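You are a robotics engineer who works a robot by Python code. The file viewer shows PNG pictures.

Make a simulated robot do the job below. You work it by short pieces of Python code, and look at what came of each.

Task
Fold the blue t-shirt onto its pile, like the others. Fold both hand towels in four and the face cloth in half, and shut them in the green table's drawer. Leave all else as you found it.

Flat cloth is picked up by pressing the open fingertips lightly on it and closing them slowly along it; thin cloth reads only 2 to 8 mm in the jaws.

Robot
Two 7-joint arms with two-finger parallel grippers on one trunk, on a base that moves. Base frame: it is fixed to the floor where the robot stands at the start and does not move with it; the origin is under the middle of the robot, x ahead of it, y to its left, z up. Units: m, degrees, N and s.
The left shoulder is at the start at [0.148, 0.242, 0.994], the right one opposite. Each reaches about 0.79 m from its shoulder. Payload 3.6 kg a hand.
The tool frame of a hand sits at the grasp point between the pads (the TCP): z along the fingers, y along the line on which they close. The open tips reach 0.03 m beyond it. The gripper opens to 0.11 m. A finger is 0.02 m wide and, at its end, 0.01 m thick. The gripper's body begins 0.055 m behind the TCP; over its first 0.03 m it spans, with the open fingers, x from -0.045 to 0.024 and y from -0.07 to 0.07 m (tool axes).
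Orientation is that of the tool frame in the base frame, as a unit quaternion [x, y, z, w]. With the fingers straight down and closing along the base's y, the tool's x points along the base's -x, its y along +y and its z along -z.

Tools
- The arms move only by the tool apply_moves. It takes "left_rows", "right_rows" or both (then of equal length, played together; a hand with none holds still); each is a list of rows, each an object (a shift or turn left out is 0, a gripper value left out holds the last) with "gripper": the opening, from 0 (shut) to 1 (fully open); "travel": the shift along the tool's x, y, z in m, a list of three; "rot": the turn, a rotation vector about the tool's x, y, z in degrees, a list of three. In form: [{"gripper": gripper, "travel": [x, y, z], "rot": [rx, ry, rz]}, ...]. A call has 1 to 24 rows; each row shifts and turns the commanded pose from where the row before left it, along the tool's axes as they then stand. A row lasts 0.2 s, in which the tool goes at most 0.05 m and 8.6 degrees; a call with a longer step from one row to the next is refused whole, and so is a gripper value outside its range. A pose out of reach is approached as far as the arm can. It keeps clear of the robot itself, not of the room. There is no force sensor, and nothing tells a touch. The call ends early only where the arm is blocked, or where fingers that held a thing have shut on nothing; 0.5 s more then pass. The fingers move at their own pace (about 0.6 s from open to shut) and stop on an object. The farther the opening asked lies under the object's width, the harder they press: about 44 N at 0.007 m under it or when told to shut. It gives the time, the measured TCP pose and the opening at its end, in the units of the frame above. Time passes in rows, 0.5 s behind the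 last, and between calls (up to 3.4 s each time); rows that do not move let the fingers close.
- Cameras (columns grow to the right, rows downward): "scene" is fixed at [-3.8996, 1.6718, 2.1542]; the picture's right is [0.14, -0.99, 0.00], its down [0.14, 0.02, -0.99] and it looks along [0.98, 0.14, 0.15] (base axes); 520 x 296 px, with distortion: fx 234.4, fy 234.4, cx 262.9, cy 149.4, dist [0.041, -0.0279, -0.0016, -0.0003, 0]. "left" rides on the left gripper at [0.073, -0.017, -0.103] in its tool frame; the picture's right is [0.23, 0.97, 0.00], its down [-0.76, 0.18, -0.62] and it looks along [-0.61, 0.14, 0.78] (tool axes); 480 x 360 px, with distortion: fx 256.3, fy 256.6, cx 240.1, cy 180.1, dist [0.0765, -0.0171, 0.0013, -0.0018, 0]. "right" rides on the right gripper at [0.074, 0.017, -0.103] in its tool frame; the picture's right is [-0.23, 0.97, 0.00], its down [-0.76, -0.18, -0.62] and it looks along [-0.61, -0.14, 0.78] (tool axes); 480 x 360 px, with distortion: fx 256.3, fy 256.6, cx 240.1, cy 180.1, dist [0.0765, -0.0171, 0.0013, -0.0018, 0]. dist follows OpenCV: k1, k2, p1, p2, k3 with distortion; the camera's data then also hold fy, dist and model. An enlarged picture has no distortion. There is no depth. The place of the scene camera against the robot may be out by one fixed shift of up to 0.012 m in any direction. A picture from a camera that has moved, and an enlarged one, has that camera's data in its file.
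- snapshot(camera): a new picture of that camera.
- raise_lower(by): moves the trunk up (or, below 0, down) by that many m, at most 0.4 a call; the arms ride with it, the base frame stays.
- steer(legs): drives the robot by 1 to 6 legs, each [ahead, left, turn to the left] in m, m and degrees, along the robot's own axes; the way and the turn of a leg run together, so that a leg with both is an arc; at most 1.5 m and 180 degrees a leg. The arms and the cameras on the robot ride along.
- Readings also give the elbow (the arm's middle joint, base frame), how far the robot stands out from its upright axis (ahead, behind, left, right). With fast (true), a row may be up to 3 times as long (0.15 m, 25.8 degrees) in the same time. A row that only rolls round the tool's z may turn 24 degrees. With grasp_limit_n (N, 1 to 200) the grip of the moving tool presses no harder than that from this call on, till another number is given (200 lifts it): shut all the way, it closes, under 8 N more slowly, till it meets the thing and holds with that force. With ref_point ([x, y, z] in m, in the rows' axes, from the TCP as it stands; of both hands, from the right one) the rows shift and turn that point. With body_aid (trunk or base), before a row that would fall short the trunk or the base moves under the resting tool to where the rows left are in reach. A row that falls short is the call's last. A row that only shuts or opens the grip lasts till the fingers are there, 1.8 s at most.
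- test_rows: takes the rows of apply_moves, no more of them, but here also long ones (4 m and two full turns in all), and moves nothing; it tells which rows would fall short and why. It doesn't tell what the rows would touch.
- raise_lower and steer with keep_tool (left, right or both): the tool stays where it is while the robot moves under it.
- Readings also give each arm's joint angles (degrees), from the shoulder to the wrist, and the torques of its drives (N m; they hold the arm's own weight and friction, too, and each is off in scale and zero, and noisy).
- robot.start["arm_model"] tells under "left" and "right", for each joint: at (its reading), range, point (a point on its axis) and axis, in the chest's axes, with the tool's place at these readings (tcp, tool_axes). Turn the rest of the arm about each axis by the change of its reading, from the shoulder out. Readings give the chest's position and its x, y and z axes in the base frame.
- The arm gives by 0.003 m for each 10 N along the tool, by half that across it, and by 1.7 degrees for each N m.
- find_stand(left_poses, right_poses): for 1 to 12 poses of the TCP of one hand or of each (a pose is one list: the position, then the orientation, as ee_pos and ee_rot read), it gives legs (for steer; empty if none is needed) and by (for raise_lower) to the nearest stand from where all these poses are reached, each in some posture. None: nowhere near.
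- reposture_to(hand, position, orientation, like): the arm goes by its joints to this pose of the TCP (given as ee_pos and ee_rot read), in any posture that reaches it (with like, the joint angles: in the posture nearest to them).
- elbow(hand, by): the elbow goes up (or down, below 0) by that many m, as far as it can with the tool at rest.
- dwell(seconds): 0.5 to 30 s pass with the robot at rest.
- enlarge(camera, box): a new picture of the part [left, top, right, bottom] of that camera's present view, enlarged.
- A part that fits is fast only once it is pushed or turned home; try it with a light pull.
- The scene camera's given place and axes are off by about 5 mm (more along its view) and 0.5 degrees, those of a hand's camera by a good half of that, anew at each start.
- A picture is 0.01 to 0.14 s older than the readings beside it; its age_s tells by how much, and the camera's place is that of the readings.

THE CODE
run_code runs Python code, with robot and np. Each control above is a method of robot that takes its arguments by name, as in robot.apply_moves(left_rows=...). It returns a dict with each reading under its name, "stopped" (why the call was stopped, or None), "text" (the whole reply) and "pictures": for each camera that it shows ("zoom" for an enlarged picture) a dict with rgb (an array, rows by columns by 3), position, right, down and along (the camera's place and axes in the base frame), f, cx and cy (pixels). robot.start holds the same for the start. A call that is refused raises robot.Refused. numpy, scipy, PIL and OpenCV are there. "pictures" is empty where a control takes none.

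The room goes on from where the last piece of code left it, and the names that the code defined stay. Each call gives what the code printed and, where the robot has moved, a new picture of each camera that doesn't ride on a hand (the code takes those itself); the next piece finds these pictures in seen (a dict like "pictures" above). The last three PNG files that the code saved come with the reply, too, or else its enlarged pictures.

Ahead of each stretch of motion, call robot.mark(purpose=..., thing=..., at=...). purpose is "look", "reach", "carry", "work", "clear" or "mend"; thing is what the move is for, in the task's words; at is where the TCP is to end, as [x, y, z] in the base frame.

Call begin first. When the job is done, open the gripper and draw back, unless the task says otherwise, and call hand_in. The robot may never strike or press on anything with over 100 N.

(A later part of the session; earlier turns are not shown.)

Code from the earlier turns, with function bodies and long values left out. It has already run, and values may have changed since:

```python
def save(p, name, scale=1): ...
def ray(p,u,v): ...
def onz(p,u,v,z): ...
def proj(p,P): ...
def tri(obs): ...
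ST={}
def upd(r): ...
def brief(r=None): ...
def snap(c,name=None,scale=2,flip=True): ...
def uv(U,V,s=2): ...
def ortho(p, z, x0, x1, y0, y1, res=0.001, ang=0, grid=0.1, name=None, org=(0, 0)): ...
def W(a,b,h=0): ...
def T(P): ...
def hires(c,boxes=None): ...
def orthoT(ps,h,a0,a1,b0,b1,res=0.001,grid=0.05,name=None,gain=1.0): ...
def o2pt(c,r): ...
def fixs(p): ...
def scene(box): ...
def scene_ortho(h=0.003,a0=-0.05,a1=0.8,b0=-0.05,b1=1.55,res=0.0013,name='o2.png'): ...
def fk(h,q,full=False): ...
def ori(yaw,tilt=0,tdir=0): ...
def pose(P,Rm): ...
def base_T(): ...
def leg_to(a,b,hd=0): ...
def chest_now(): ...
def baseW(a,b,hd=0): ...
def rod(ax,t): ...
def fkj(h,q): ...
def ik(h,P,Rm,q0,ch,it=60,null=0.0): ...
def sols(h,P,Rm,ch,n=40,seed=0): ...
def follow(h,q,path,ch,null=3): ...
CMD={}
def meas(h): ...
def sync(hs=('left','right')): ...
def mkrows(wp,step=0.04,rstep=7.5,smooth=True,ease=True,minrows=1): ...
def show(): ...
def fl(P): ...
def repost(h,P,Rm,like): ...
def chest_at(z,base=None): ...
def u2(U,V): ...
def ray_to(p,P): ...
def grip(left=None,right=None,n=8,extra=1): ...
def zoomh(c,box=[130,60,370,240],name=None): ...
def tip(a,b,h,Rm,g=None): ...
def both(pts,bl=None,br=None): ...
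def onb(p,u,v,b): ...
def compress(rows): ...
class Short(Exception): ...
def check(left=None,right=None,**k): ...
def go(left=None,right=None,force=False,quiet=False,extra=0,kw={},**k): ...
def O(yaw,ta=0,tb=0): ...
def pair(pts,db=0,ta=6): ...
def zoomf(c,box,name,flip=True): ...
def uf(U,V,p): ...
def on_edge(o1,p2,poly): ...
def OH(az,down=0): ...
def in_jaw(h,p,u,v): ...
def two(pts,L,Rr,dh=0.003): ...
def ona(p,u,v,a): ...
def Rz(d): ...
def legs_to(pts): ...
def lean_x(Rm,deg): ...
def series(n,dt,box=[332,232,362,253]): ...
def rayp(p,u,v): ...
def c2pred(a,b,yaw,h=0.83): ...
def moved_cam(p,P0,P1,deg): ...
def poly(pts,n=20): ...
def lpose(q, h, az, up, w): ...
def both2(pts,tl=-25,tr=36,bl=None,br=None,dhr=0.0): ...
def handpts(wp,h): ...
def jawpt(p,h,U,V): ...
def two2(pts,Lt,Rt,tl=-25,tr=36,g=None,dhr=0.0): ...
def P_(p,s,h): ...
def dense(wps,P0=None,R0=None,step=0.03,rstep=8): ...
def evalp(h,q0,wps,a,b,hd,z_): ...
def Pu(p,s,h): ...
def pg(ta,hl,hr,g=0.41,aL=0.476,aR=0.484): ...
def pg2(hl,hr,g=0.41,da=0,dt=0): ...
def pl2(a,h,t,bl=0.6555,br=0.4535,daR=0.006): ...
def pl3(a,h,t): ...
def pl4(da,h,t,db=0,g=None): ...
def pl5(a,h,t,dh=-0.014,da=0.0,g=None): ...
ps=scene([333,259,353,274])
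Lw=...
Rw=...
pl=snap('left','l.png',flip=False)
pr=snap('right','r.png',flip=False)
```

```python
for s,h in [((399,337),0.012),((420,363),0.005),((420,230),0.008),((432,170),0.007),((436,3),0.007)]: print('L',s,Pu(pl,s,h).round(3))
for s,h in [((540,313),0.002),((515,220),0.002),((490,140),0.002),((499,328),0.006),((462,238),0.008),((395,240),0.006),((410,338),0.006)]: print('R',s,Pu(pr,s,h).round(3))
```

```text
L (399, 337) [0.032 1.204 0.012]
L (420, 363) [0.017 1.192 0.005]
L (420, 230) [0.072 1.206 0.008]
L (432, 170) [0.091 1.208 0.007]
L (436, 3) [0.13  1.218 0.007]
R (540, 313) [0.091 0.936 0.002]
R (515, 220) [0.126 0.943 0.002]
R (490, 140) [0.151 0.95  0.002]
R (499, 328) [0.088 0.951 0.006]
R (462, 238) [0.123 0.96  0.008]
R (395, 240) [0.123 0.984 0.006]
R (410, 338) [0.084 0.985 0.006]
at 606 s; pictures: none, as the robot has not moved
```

```python
go(left=[tip(0.063,1.189,0.004,O(-174,3,-6),0.41)],right=[tip(0.117,0.9625,0.001,O(190,3,5),0.5)],step=0.012,minrows=5)
lagL=(np.array(ST['left_ee_pos'])-CMD['left'][0])[2]; lagR=(np.array(ST['right_ee_pos'])-CMD['right'][0])[2]; print(lagL,lagR)
zl0=zoomh('left',[120,50,360,230],'lz0.png')
if 0.001<lagL<0.006 and 0.001<lagR<0.006:
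    go(left=[tip(0.063+0.0018,1.189-0.017,0.004,O(-174,3,-12),0)],right=[tip(0.117-0.0038,0.9625+0.022,0.001,O(190,3,11),0)],minrows=9,ease=False,extra=2)
zl=zoomh('left',[120,50,360,230],'lz.png'); zr=zoomh('right',[120,50,360,230],'rz.png')
```

```text
left: T=[0.0625 1.1919 0.0361] cmd-meas=[-1.0585  0.2427 -2.3052] mm, rot err 0.3 w=0.0453 q=[95.9, 38.6, -107.9, 121.6, -131.7, 80.5, 70.3] tq=[12.17, -0.63, 3.72, 3.06]
 right: T=[0.1167 0.9589 0.033 ] cmd-meas=[-1.2543  1.0143 -2.1551] mm, rot err 0.5 w=0.0531 q=[90.5, 34.4, -99.3, 108.3, -130.7, 85.8, 41.7] tq=[11.09, 0.54, 7.07, 2.09]
 t 608.0 base [-0.3466  1.0717  0.    ] chest 1.1279
0.0023052318697542873 0.0021551165635900205
 left: T=[0.0625 1.1793 0.0367] cmd-meas=[ 0.7289 -1.0724 -3.3958] mm, rot err 0.3 w=0.008 q=[93.7, 40.0, -105.9, 121.5, -130.0, 74.8, 71.1] tq=[13.1, -0.73, 4.12, 1.16]
 right: T=[0.1125 0.9778 0.0335] cmd-meas=[-0.864   1.0034 -3.0915] mm, rot err 0.1 w=0.008 q=[87.5, 34.8, -96.3, 108.9, -129.8, 81.6, 43.0] tq=[10.21, 0.29, 6.94, 1.45]
 t 610.3 base [-0.3466  1.0717  0.    ] chest 1.1284
at 610 s; pictures: scene, lz0.png, lz.png, rz.png
```

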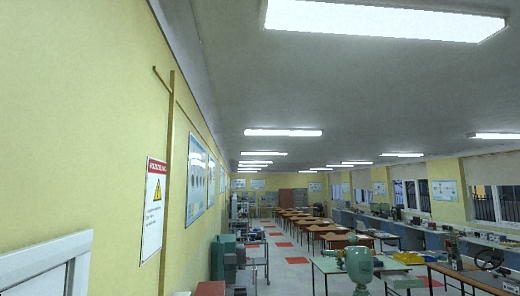

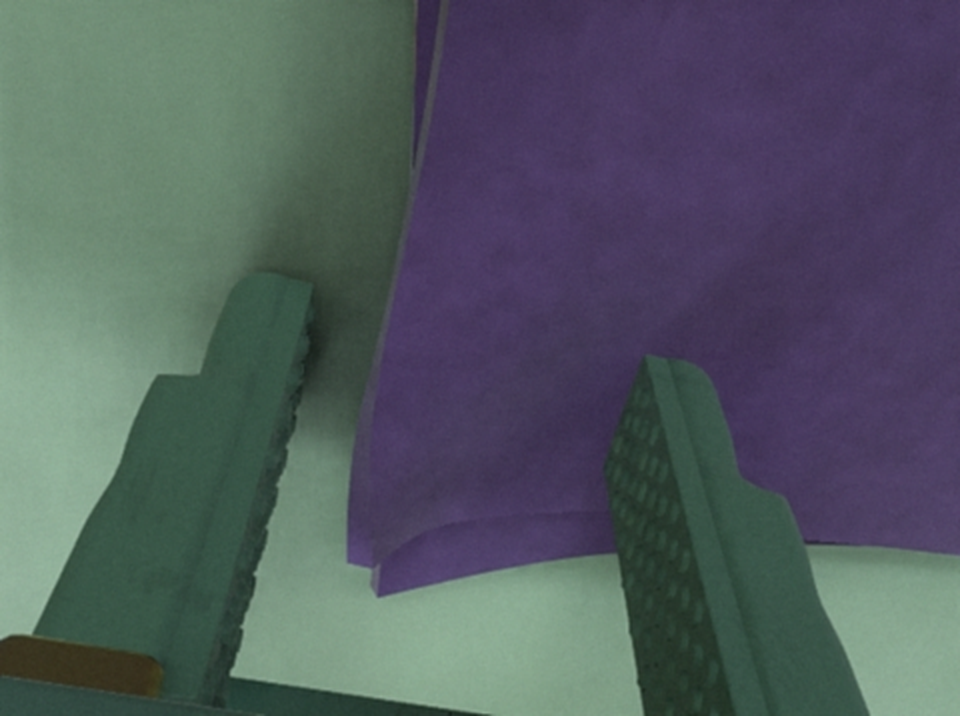

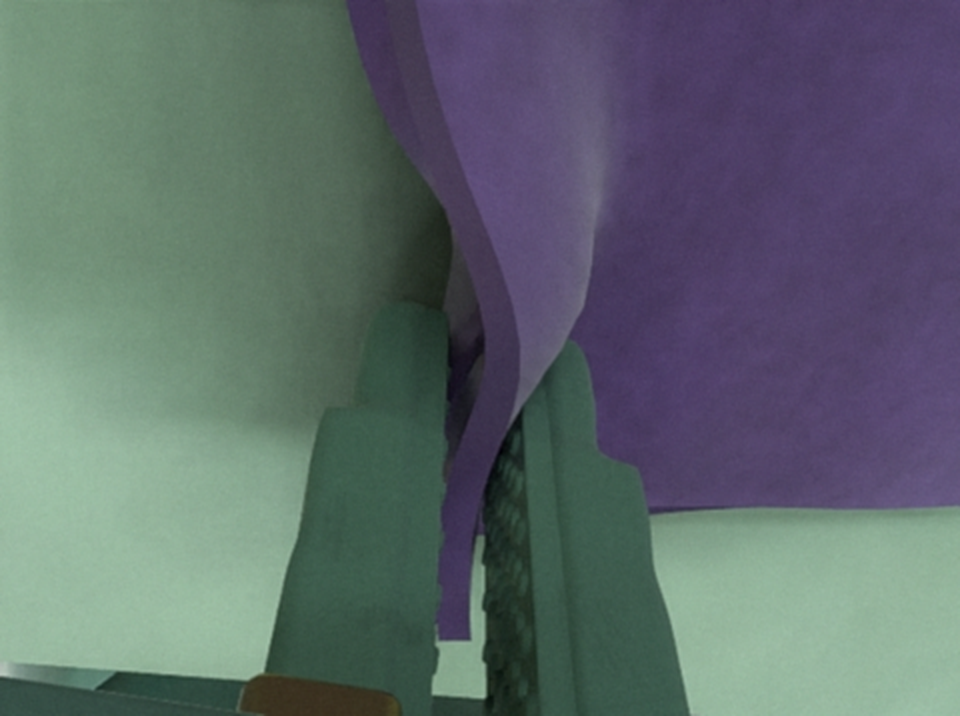

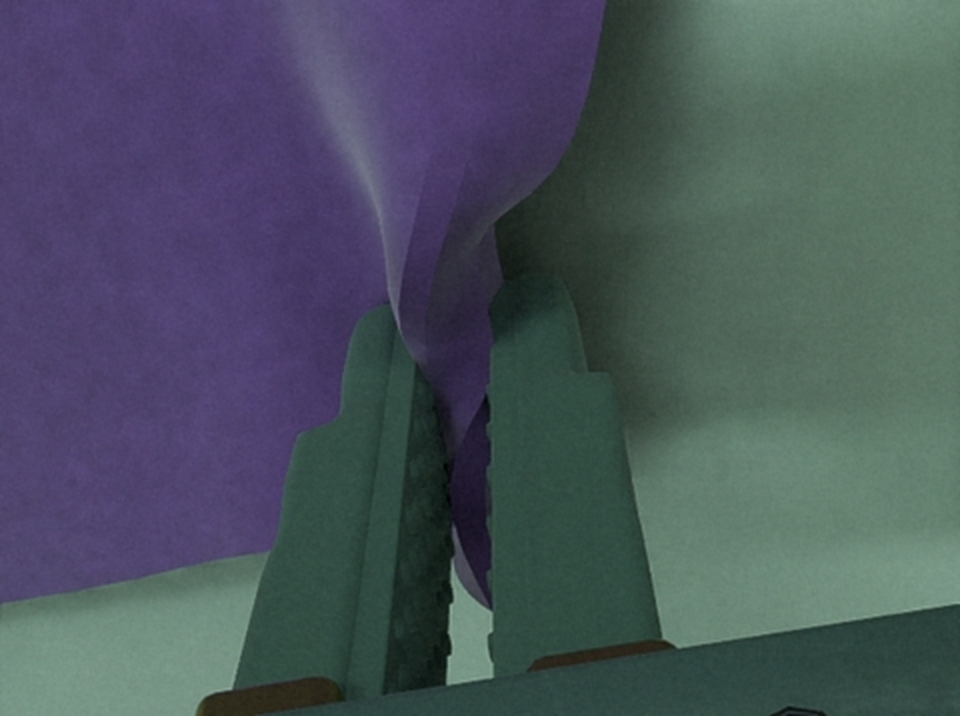

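```python
robot.mark(purpose='carry',thing='face cloth',at=W(-0.10,0.245,-0.11).tolist())
Lw=[tip(0.075,1.171,0.05,O(-175,3,-11),None),tip(0.12,1.169,0.13,O(-178,0,-9),None),tip(0.165,1.168,0.20,O(-180,0,-8),None)]
Rw=[tip(0.118,0.984,0.047,O(188,3,10),None),tip(0.14,0.98,0.127,O(184,0,9),None),tip(0.165,0.977,0.197,O(180,0,8),None)]
go(left=Lw,right=Rw,step=0.02)
pl=snap('left','l.png',flip=False); pr=snap('right','r.png',flip=False)
ps=scene([333,250,357,272]); save(ps,'s.png',2)
```

```text
left: T=[0.1646 1.1728 0.2295] cmd-meas=[ 0.361  -0.6736  0.208 ] mm, rot err 0.3 w=0.0066 q=[116.8, 31.4, -97.0, 97.7, -104.0, 98.2, 35.5] tq=[21.22, -1.1, 7.89, -1.58]
 right: T=[0.1647 0.9721 0.2265] cmd-meas=[0.3042 0.7237 0.208 ] mm, rot err 0.4 w=0.0062 q=[110.0, 30.8, -88.6, 97.2, -112.6, 105.4, 33.3] tq=[14.87, -0.03, 9.47, -0.95]
 t 613.3 base [-0.3466  1.0717  0.    ] chest 1.1285
pic 154 left [0.4631 1.0593 1.1071]
pic 155 right [0.5286 0.8025 1.1039]
at 613 s; pictures: scene, l.png, r.png, s.png
```

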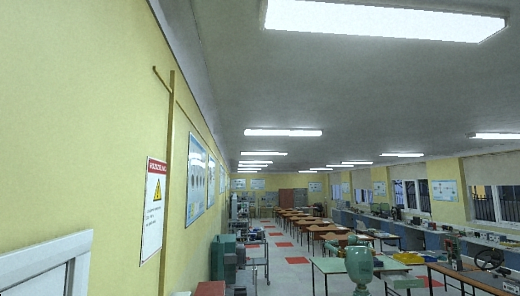

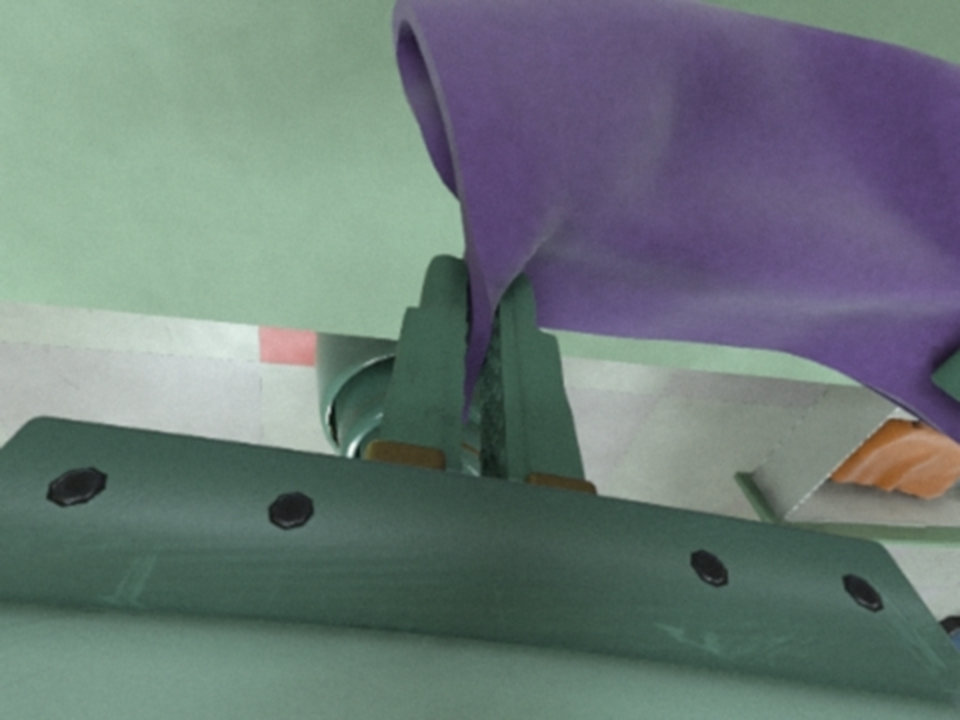

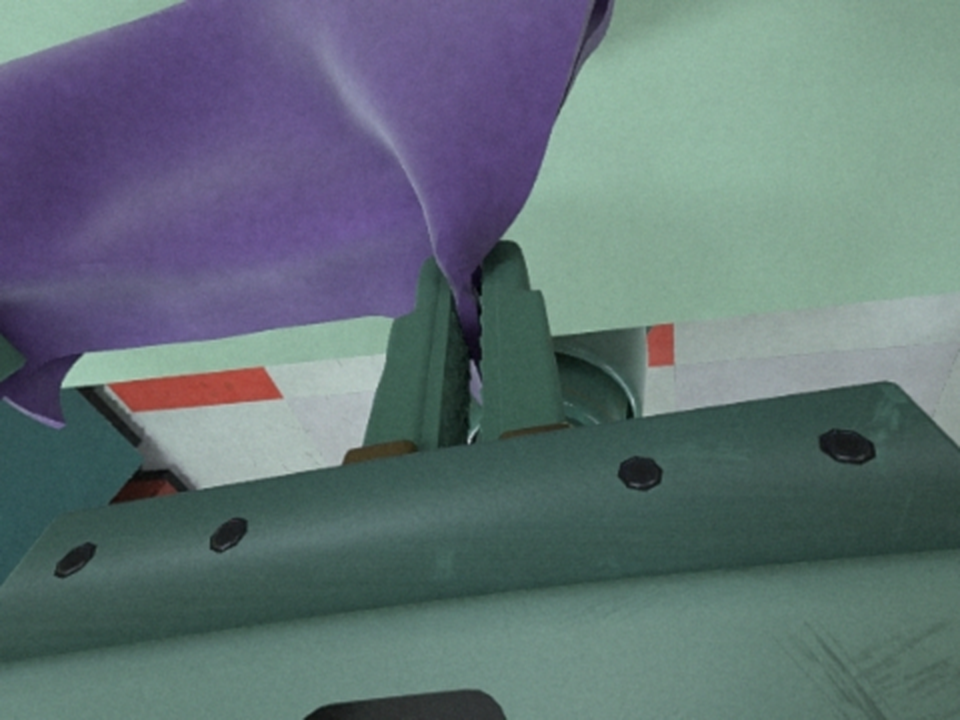

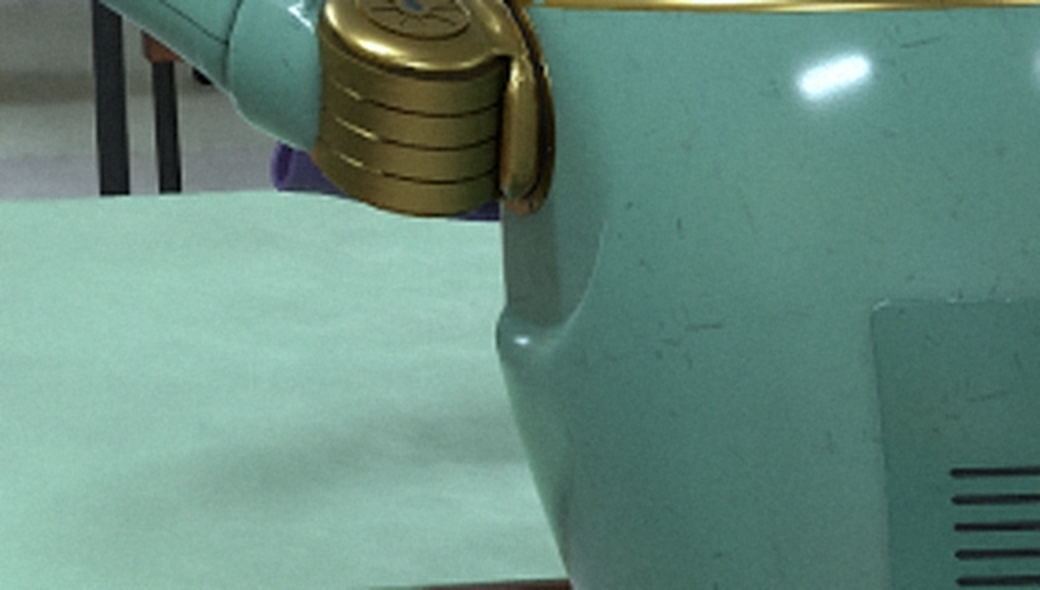

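```python
r=robot.steer(legs=legs_to([(-0.615,0.84,0),(-0.635,0.342,0)])); upd(r); print(r['stopped']); sync()
def pl6(a,h,t,db=0,g=None,tb=8): return (tip(a,0.4375+db,h+0.003,O(-180,t,-tb),g),tip(a,0.2465-db,h,O(180,t,tb),g))
w=[pl6(-0.125,0.10,3),pl6(-0.125,0.02,6)]
go(left=[x[0] for x in w],right=[x[1] for x in w],step=0.025)
pl=snap('left','l.png',flip=False); pr=snap('right','r.png',flip=False)
ps=scene([372,260,402,283]); save(ps,'s.png',2)
```

```text
None
 left: T=[-0.1285  0.4423  0.0525] cmd-meas=[ 0.3812 -0.6895  0.0453] mm, rot err 0.2 w=0.0066 q=[97.1, 30.1, -103.4, 100.3, -122.4, 77.7, 51.3] tq=[20.8, 0.12, 7.44, 0.79]
 right: T=[-0.1285  0.2432  0.0502] cmd-meas=[ 0.3197 -0.8956 -0.6547] mm, rot err 0.3 w=0.0062 q=[90.3, 33.0, -94.9, 100.8, -129.2, 84.8, 45.3] tq=[13.63, 0.82, 9.37, 1.34]
 t 621.2 base [-0.6395  0.3525  0.    ] chest 1.1285
pic 156 left [0.3478 0.2771 0.9368]
pic 157 right [0.4132 0.021  0.9343]
at 621 s; pictures: scene, l.png, r.png, s.png
```

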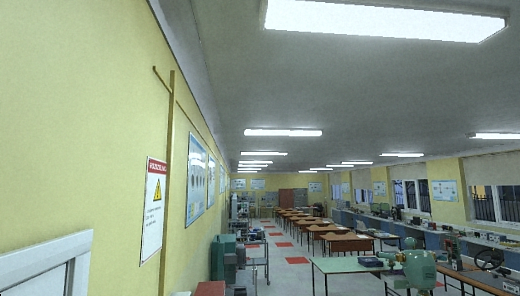

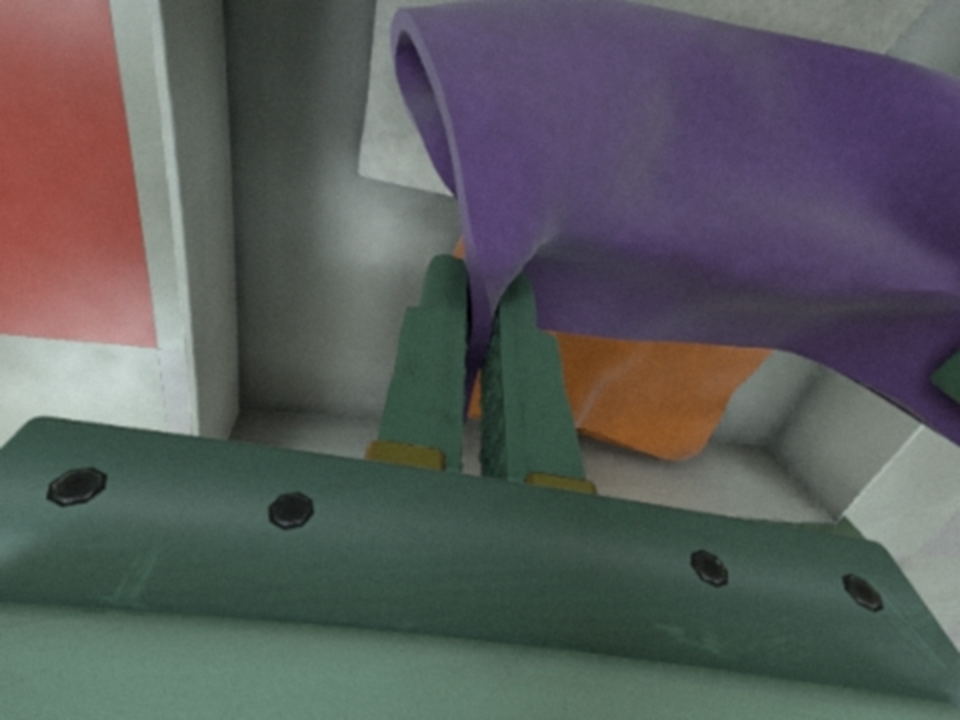

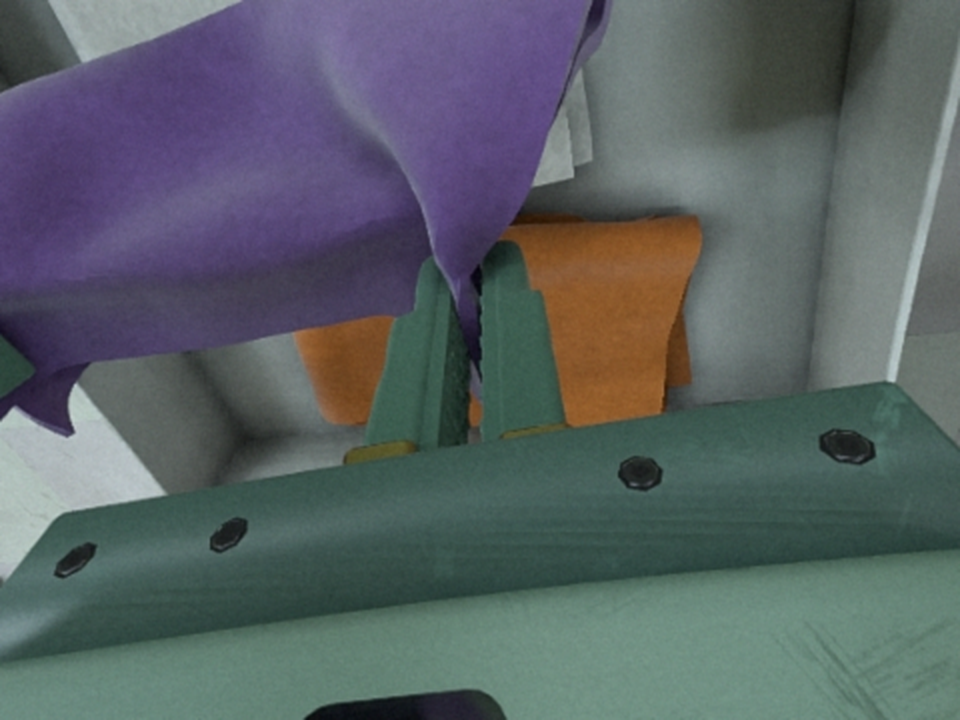

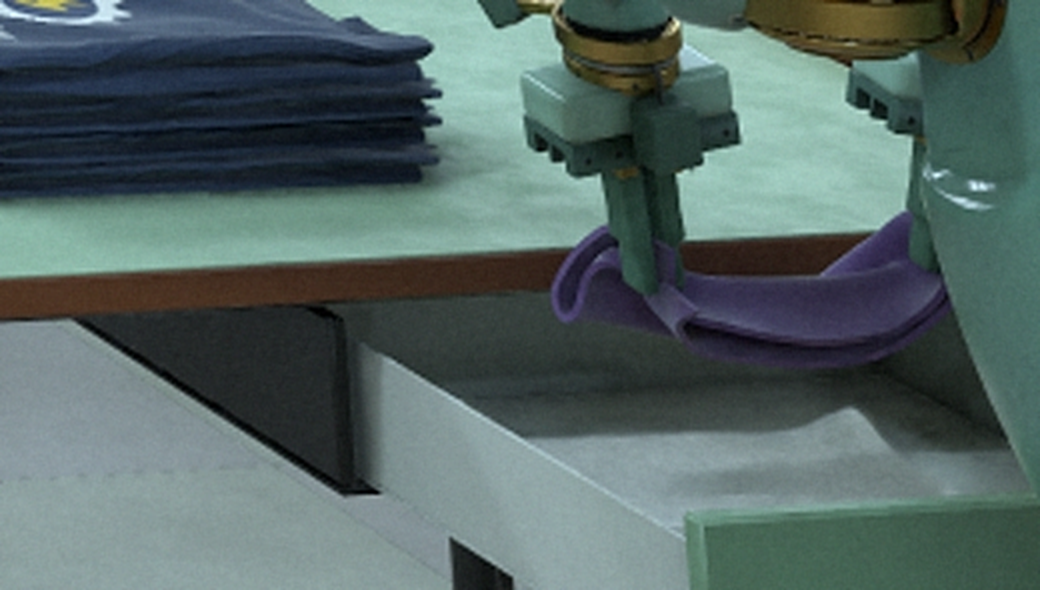

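```python
w=[pl6(-0.115,-0.025,9),pl6(-0.085,-0.052,10),pl6(-0.084,-0.075,10),pl6(-0.10,-0.098,7),pl6(-0.103,-0.111,5,tb=10)]
print(handpts(w[2][0],'left'),handpts(w[-1][0],'left'),handpts(w[-1][1],'right'))
go(left=[x[0] for x in w],right=[x[1] for x in w],step=0.015)
pl=snap('left','l.png',flip=False); pr=snap('right','r.png',flip=False)
ps=scene([376,266,400,284]); save(ps,'s.png',2)
```

```text
{'cam': array([-0.034,  0.474,  0.068]), 'body_minh': np.float64(-0.007), 'body_b': (np.float64(0.379), np.float64(0.523))} {'cam': array([-0.041,  0.478,  0.026]), 'body_minh': np.float64(-0.041), 'body_b': (np.float64(0.383), np.float64(0.527))} {'cam': array([-0.041,  0.206,  0.023]), 'body_minh': np.float64(-0.044), 'body_b': (np.float64(0.157), np.float64(0.301))}
 left: T=[-0.1054  0.443  -0.0786] cmd-meas=[-0.1647 -0.3138  0.0318] mm, rot err 0.3 w=0.0066 q=[81.0, 23.8, -103.7, 79.4, -123.2, 63.4, 45.0] tq=[20.74, -0.23, 6.09, 2.12]
 right: T=[-0.106   0.242  -0.0814] cmd-meas=[ 0.3613 -0.6802 -0.1682] mm, rot err 0.4 w=0.0062 q=[75.4, 26.1, -95.1, 79.8, -129.9, 69.3, 39.5] tq=[14.01, 1.31, 7.9, 2.3]
 t 624.0 base [-0.6395  0.3525  0.    ] chest 1.1286
pic 158 left [0.3702 0.2876 0.8037]
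pic 159 right [0.4373 0.022  0.8012]
at 624 s; pictures: scene, l.png, r.png, s.png
```

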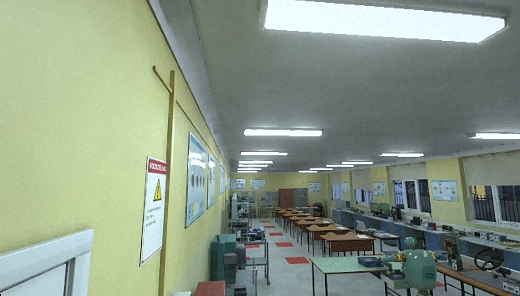

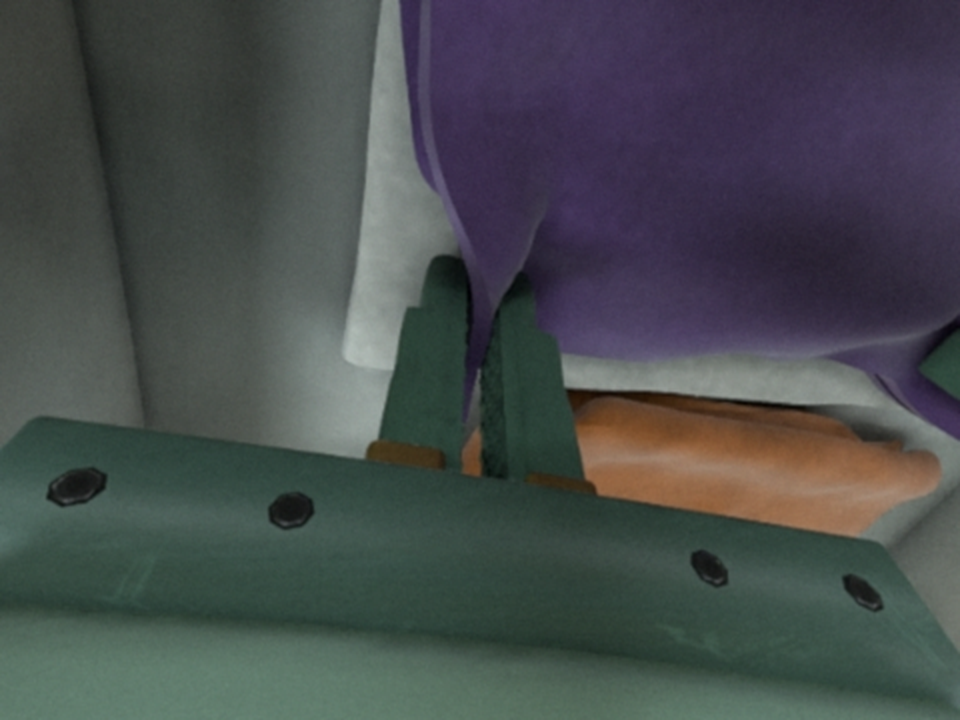

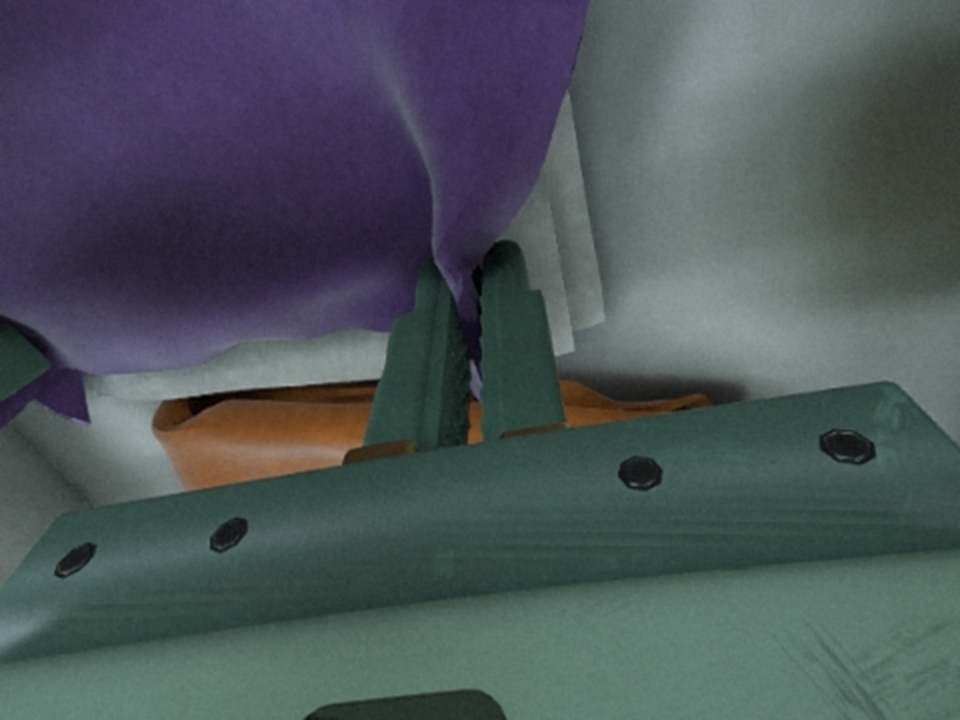

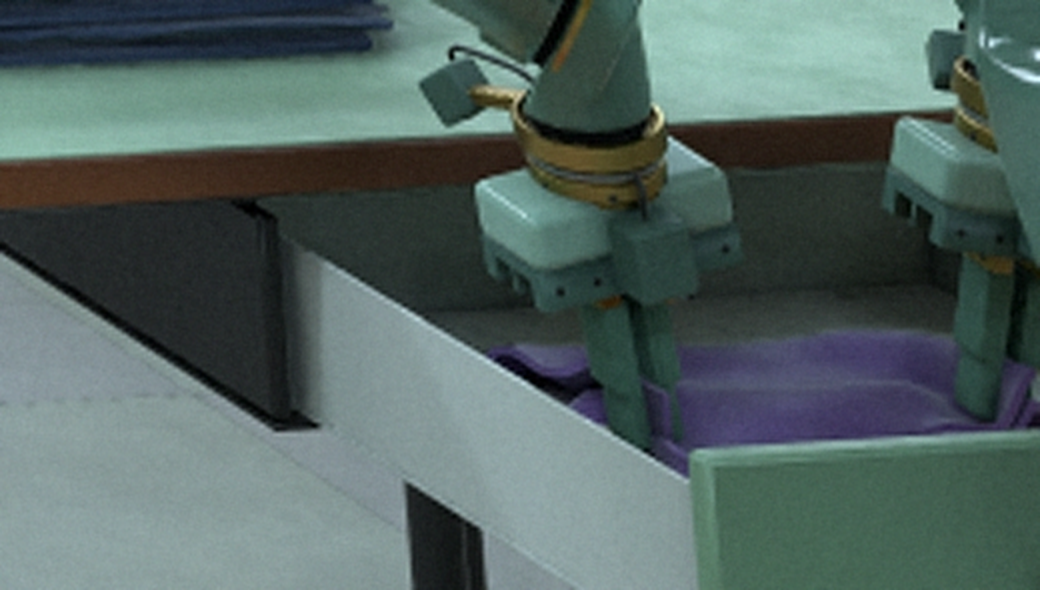

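```python
zl=zoomh('left',[270,130,480,250],'lz.png'); zr=zoomh('right',[0,110,210,240],'rz.png')
for s in [(570,353),(660,360),(760,354),(830,358)]: print(Pu(pl,s,-0.11).round(3))
for s in [(90,372),(190,366),(245,342),(350,329)]: print('R',Pu(pr,s,-0.113).round(3))
```

```text
[-0.127  0.4   -0.11 ]
[-0.127  0.364 -0.11 ]
[-0.12   0.325 -0.11 ]
[-0.119  0.293 -0.11 ]
R [-0.122  0.411 -0.113]
R [-0.124  0.365 -0.113]
R [-0.116  0.337 -0.113]
R [-0.116  0.295 -0.113]
at 624 s; pictures: lz.png, rz.png
```

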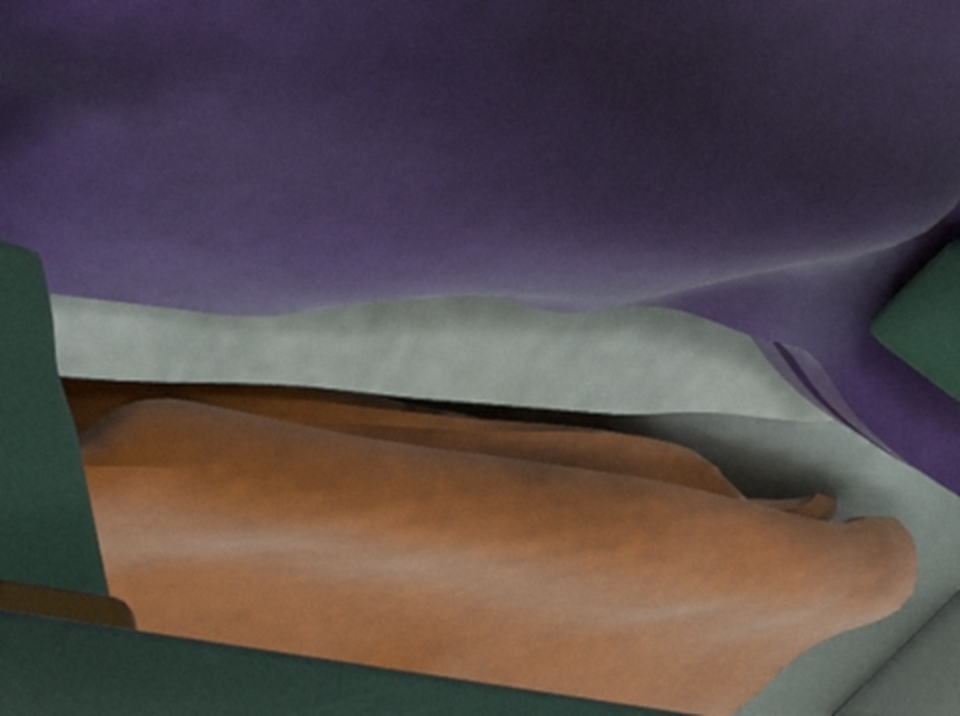

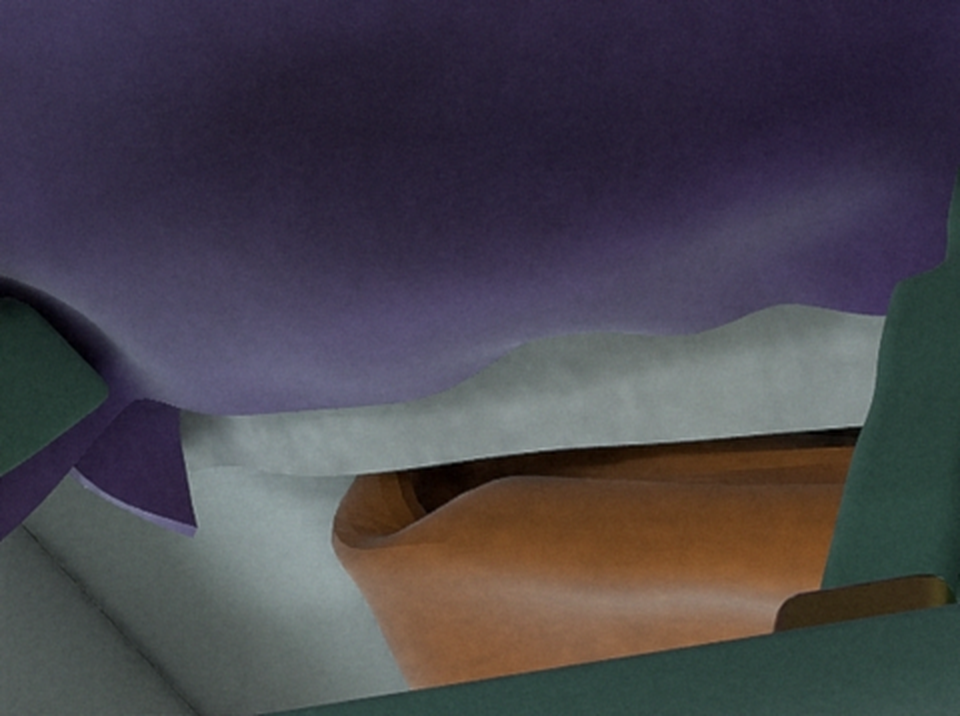

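```python
show()
```

```text
 left: T=[-0.1054  0.443  -0.0786] cmd-meas=[-0.1647 -0.3138  0.0318] mm, rot err 0.3 w=0.0066 q=[81.0, 23.8, -103.7, 79.4, -123.2, 63.4, 45.0] tq=[20.74, -0.23, 6.09, 2.12]
 right: T=[-0.106   0.242  -0.0814] cmd-meas=[ 0.3613 -0.6802 -0.1682] mm, rot err 0.4 w=0.0062 q=[75.4, 26.1, -95.1, 79.8, -129.9, 69.3, 39.5] tq=[14.01, 1.31, 7.9, 2.3]
 t 624.0 base [-0.6395  0.3525  0.    ] chest 1.1286
at 624 s; pictures: none, as the robot has not moved
```

```python
pl=snap('left','l.png'); pr=snap('right','r.png'); save(scene([0,0,520,296]),'s.png',2)
```

```text
pic 160 left [0.3702 0.2876 0.8037]
pic 161 right [0.4373 0.022  0.8012]
at 624 s; pictures: l.png, r.png, s.png
```

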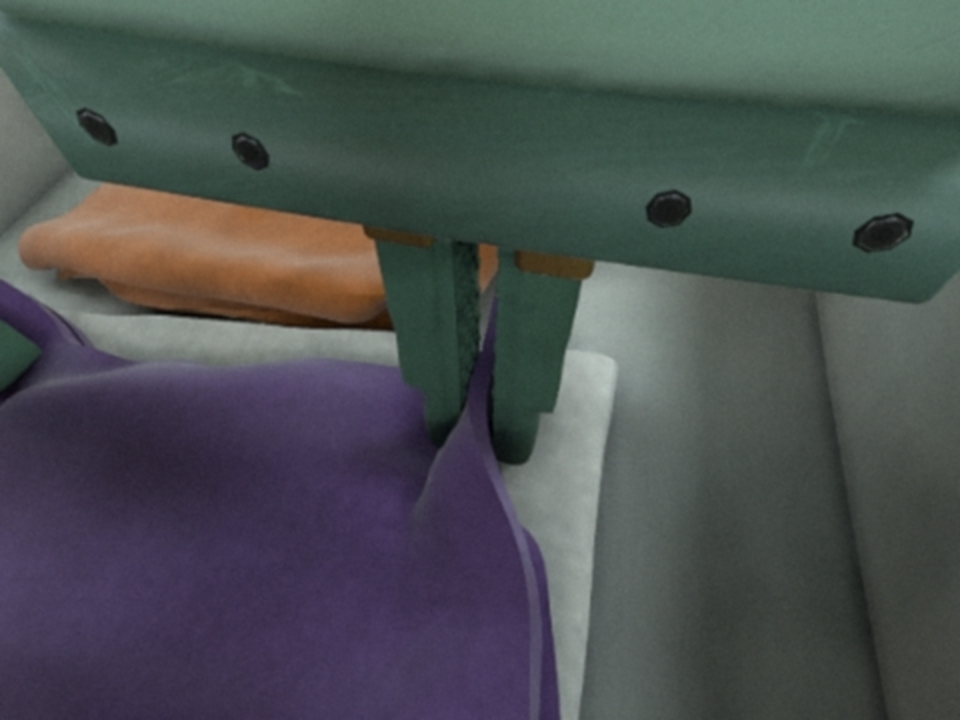

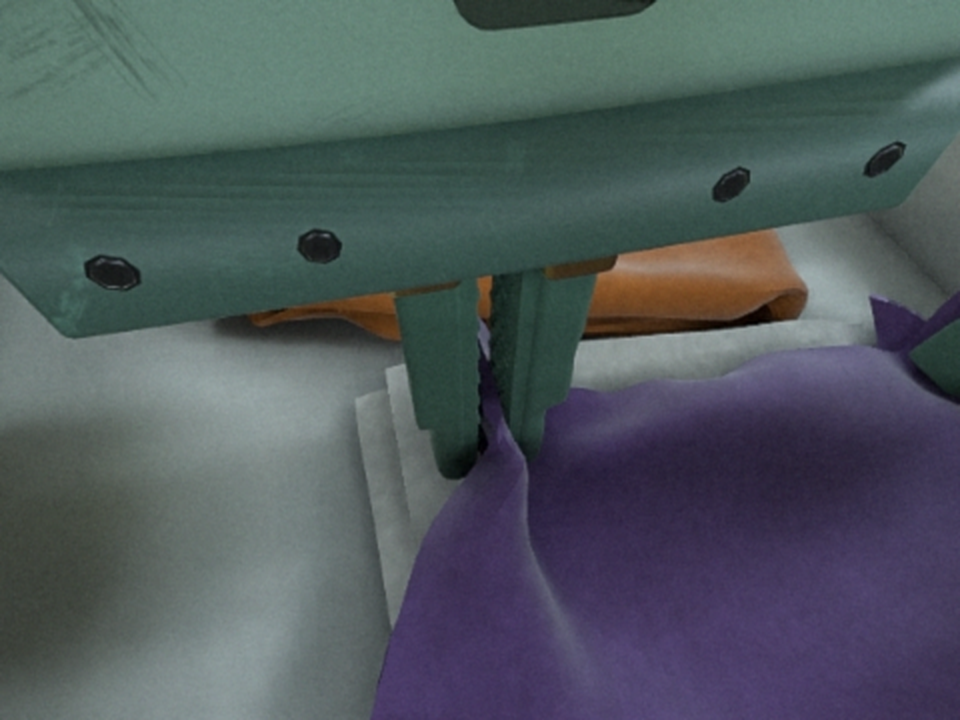

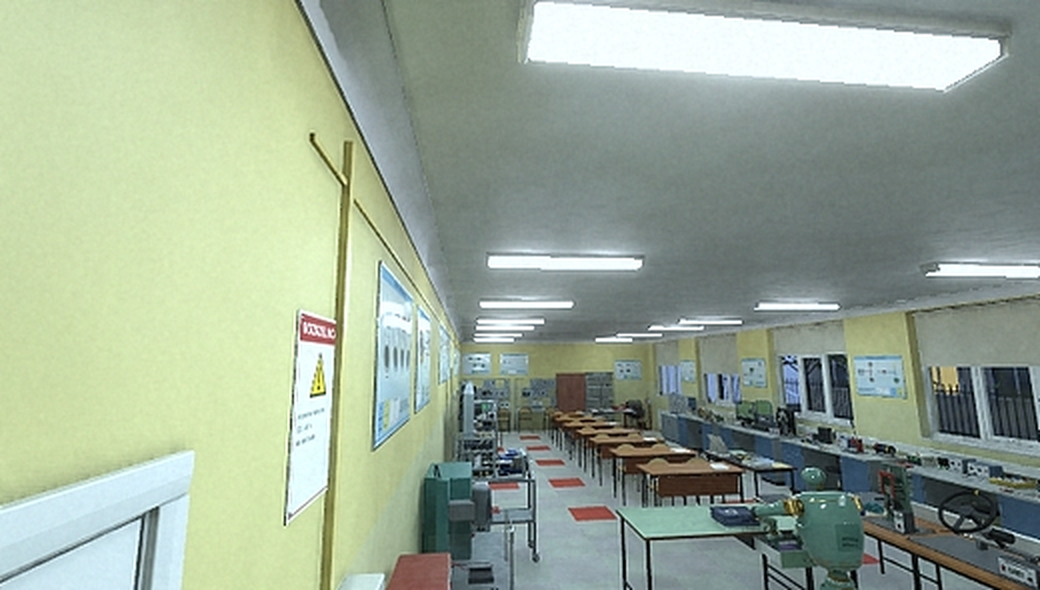

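```python
w=pl6(-0.108,-0.088,5,db=0.002,tb=10)
print(handpts(w[0],'left'),handpts(w[1],'right'))
robot.mark(purpose='carry',thing='face cloth',at=fl(w[0][0]))
go(left=[w[0]],right=[w[1]],minrows=5)
pl=snap('left','l.png'); pr=snap('right','r.png')
```

```text
{'cam': array([-0.046,  0.48 ,  0.049]), 'body_minh': np.float64(-0.018), 'body_b': (np.float64(0.385), np.float64(0.529))} {'cam': array([-0.046,  0.204,  0.046]), 'body_minh': np.float64(-0.021), 'body_b': (np.float64(0.155), np.float64(0.299))}
 left: T=[-0.111   0.4449 -0.0559] cmd-meas=[ 0.4324 -0.2459  0.3318] mm, rot err 0.3 w=0.0066 q=[84.4, 25.6, -105.2, 84.4, -122.6, 64.6, 47.4] tq=[21.57, -0.33, 6.99, 1.23]
 right: T=[-0.1109  0.24   -0.0582] cmd-meas=[ 0.2904 -0.7298 -0.3682] mm, rot err 0.3 w=0.0062 q=[77.7, 28.2, -95.1, 84.3, -129.7, 72.1, 40.3] tq=[14.16, 0.49, 8.5, 1.95]
 t 625.3 base [-0.6395  0.3525  0.    ] chest 1.129
pic 162 left [0.3646 0.2881 0.8265]
pic 163 right [0.4336 0.0193 0.8235]
at 625 s; pictures: scene, l.png, r.png
```

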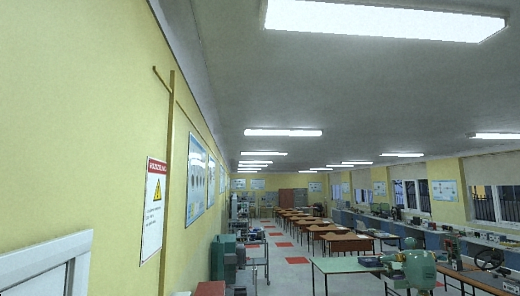

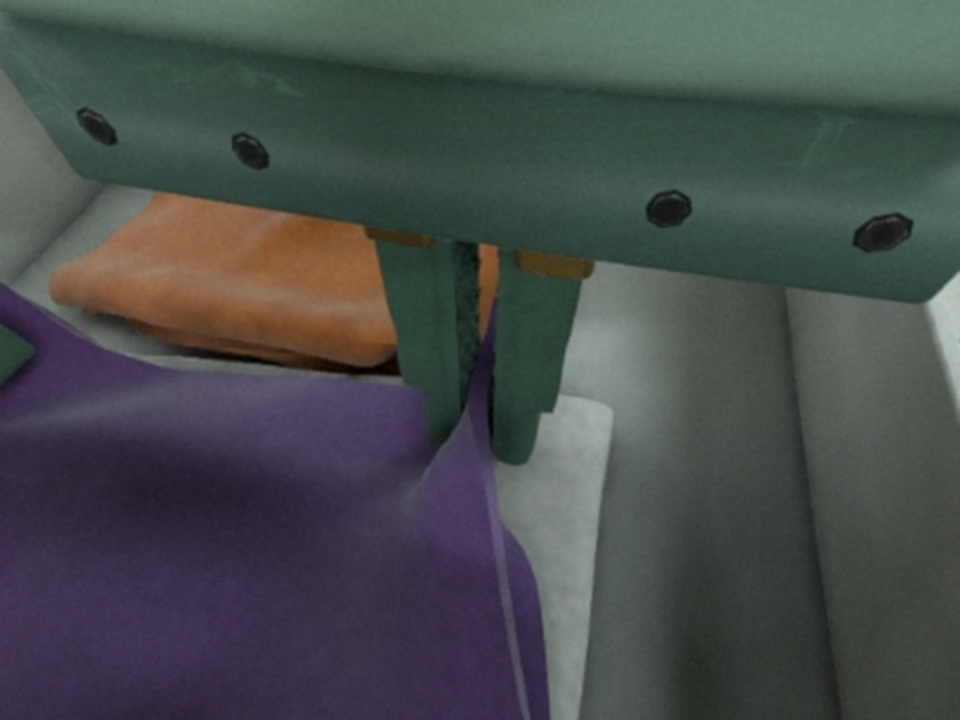

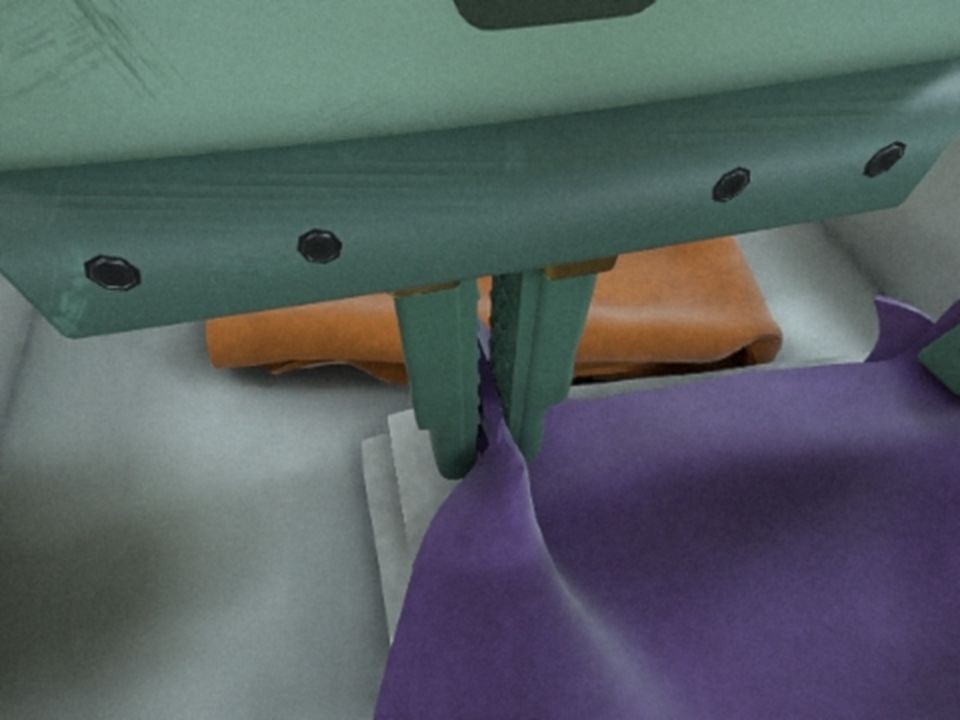

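```python
zl=zoomf('left',[270,130,480,240],'l.png'); zr=zoomf('right',[0,120,220,240],'r.png')
print(zl['rgb'].shape,zr['rgb'].shape)
X=tri([(pl,uf(250,372,pl)),(pr,uf(640,392,pr))]) if False else None
for h in(-0.09,-0.10,-0.11,-0.12):
    print(h,P_(pl,(250,372),h),P_(pr,(680,383),h))
```

```text
(358, 480, 3) (358, 480, 3)
-0.09 [-0.1261  0.3468 -0.09  ] [-0.1209  0.3205 -0.09  ]
-0.1 [-0.1317  0.337  -0.1   ] [-0.1264  0.3291 -0.1   ]
-0.11 [-0.1374  0.3273 -0.11  ] [-0.1319  0.3377 -0.11  ]
-0.12 [-0.143   0.3176 -0.12  ] [-0.1374  0.3463 -0.12  ]
at 625 s; pictures: l.png, r.png
```

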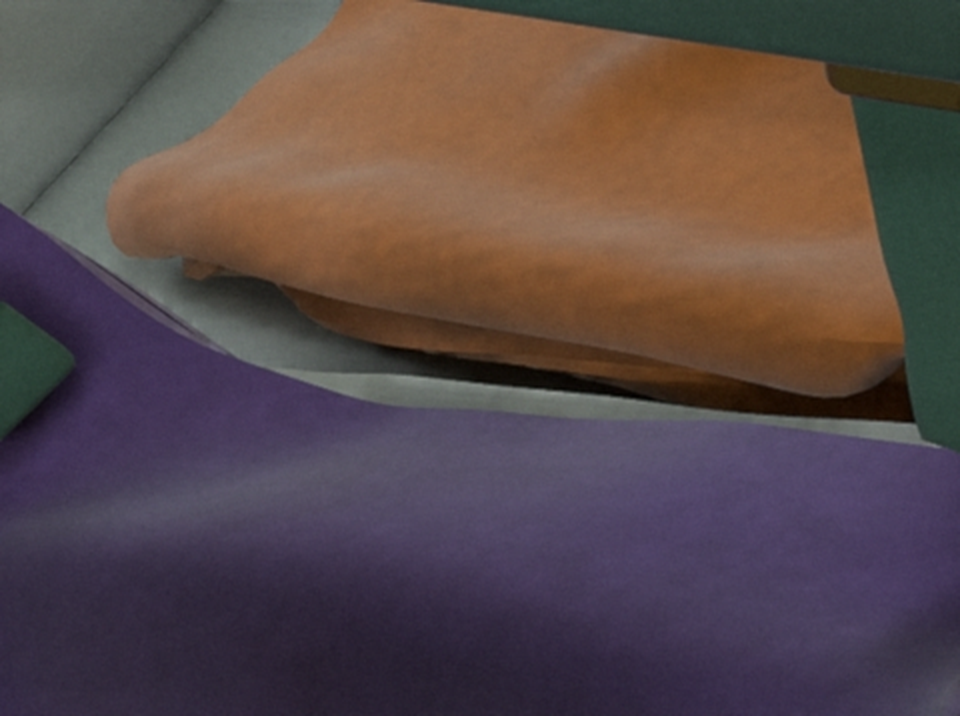

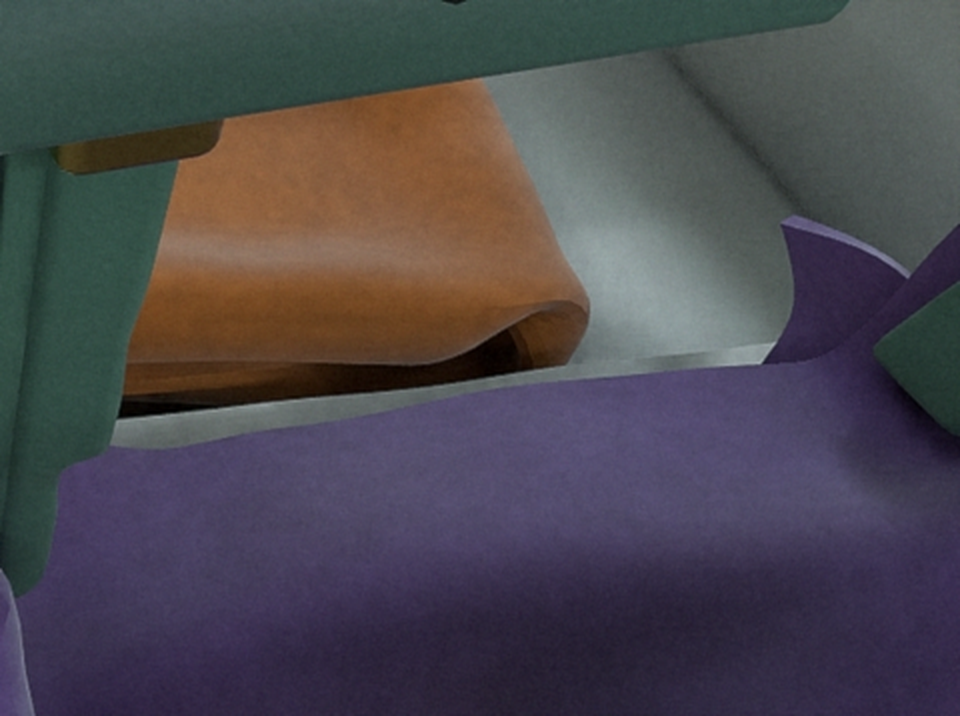

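```python
w1=pl6(-0.101,-0.110,5,db=0.002,tb=10)
w2=pl6(-0.101,-0.109,5,db=0.016,tb=8,g=0.3)
print(handpts(w2[0],'left'),handpts(w2[1],'right'))
robot.mark(purpose='carry',thing='face cloth',at=fl(w1[0][0]))
go(left=[w1[0]],right=[w1[1]],minrows=5,quiet=True)
robot.mark(purpose='clear',thing='face cloth',at=fl(w2[0][0]))
go(left=[w2[0]],right=[w2[1]],minrows=6,ease=False,extra=1)
pl=snap('left','l.png'); pr=snap('right','r.png')
```

```text
{'cam': array([-0.039,  0.49 ,  0.029]), 'body_minh': np.float64(-0.036), 'body_b': (np.float64(0.395), np.float64(0.539))} {'cam': array([-0.039,  0.194,  0.026]), 'body_minh': np.float64(-0.039), 'body_b': (np.float64(0.145), np.float64(0.289))}
 left: T=[-0.1041  0.4585 -0.0765] cmd-meas=[ 0.4812 -0.8869  0.095 ] mm, rot err 0.3 w=0.0334 q=[82.8, 24.7, -105.9, 79.8, -122.1, 63.9, 44.5] tq=[20.89, -0.78, 6.74, 0.73]
 right: T=[-0.1044  0.226  -0.0796] cmd-meas=[0.8304 0.3134 0.195 ] mm, rot err 0.3 w=0.0334 q=[76.1, 27.5, -95.6, 80.0, -129.6, 70.4, 37.9] tq=[15.09, 1.11, 8.32, 2.12]
 t 629.0 base [-0.6395  0.3525  0.    ] chest 1.129
pic 164 left [0.3692 0.2999 0.8065]
pic 165 right [0.4427 0.0104 0.803 ]
at 629 s; pictures: scene, l.png, r.png
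```

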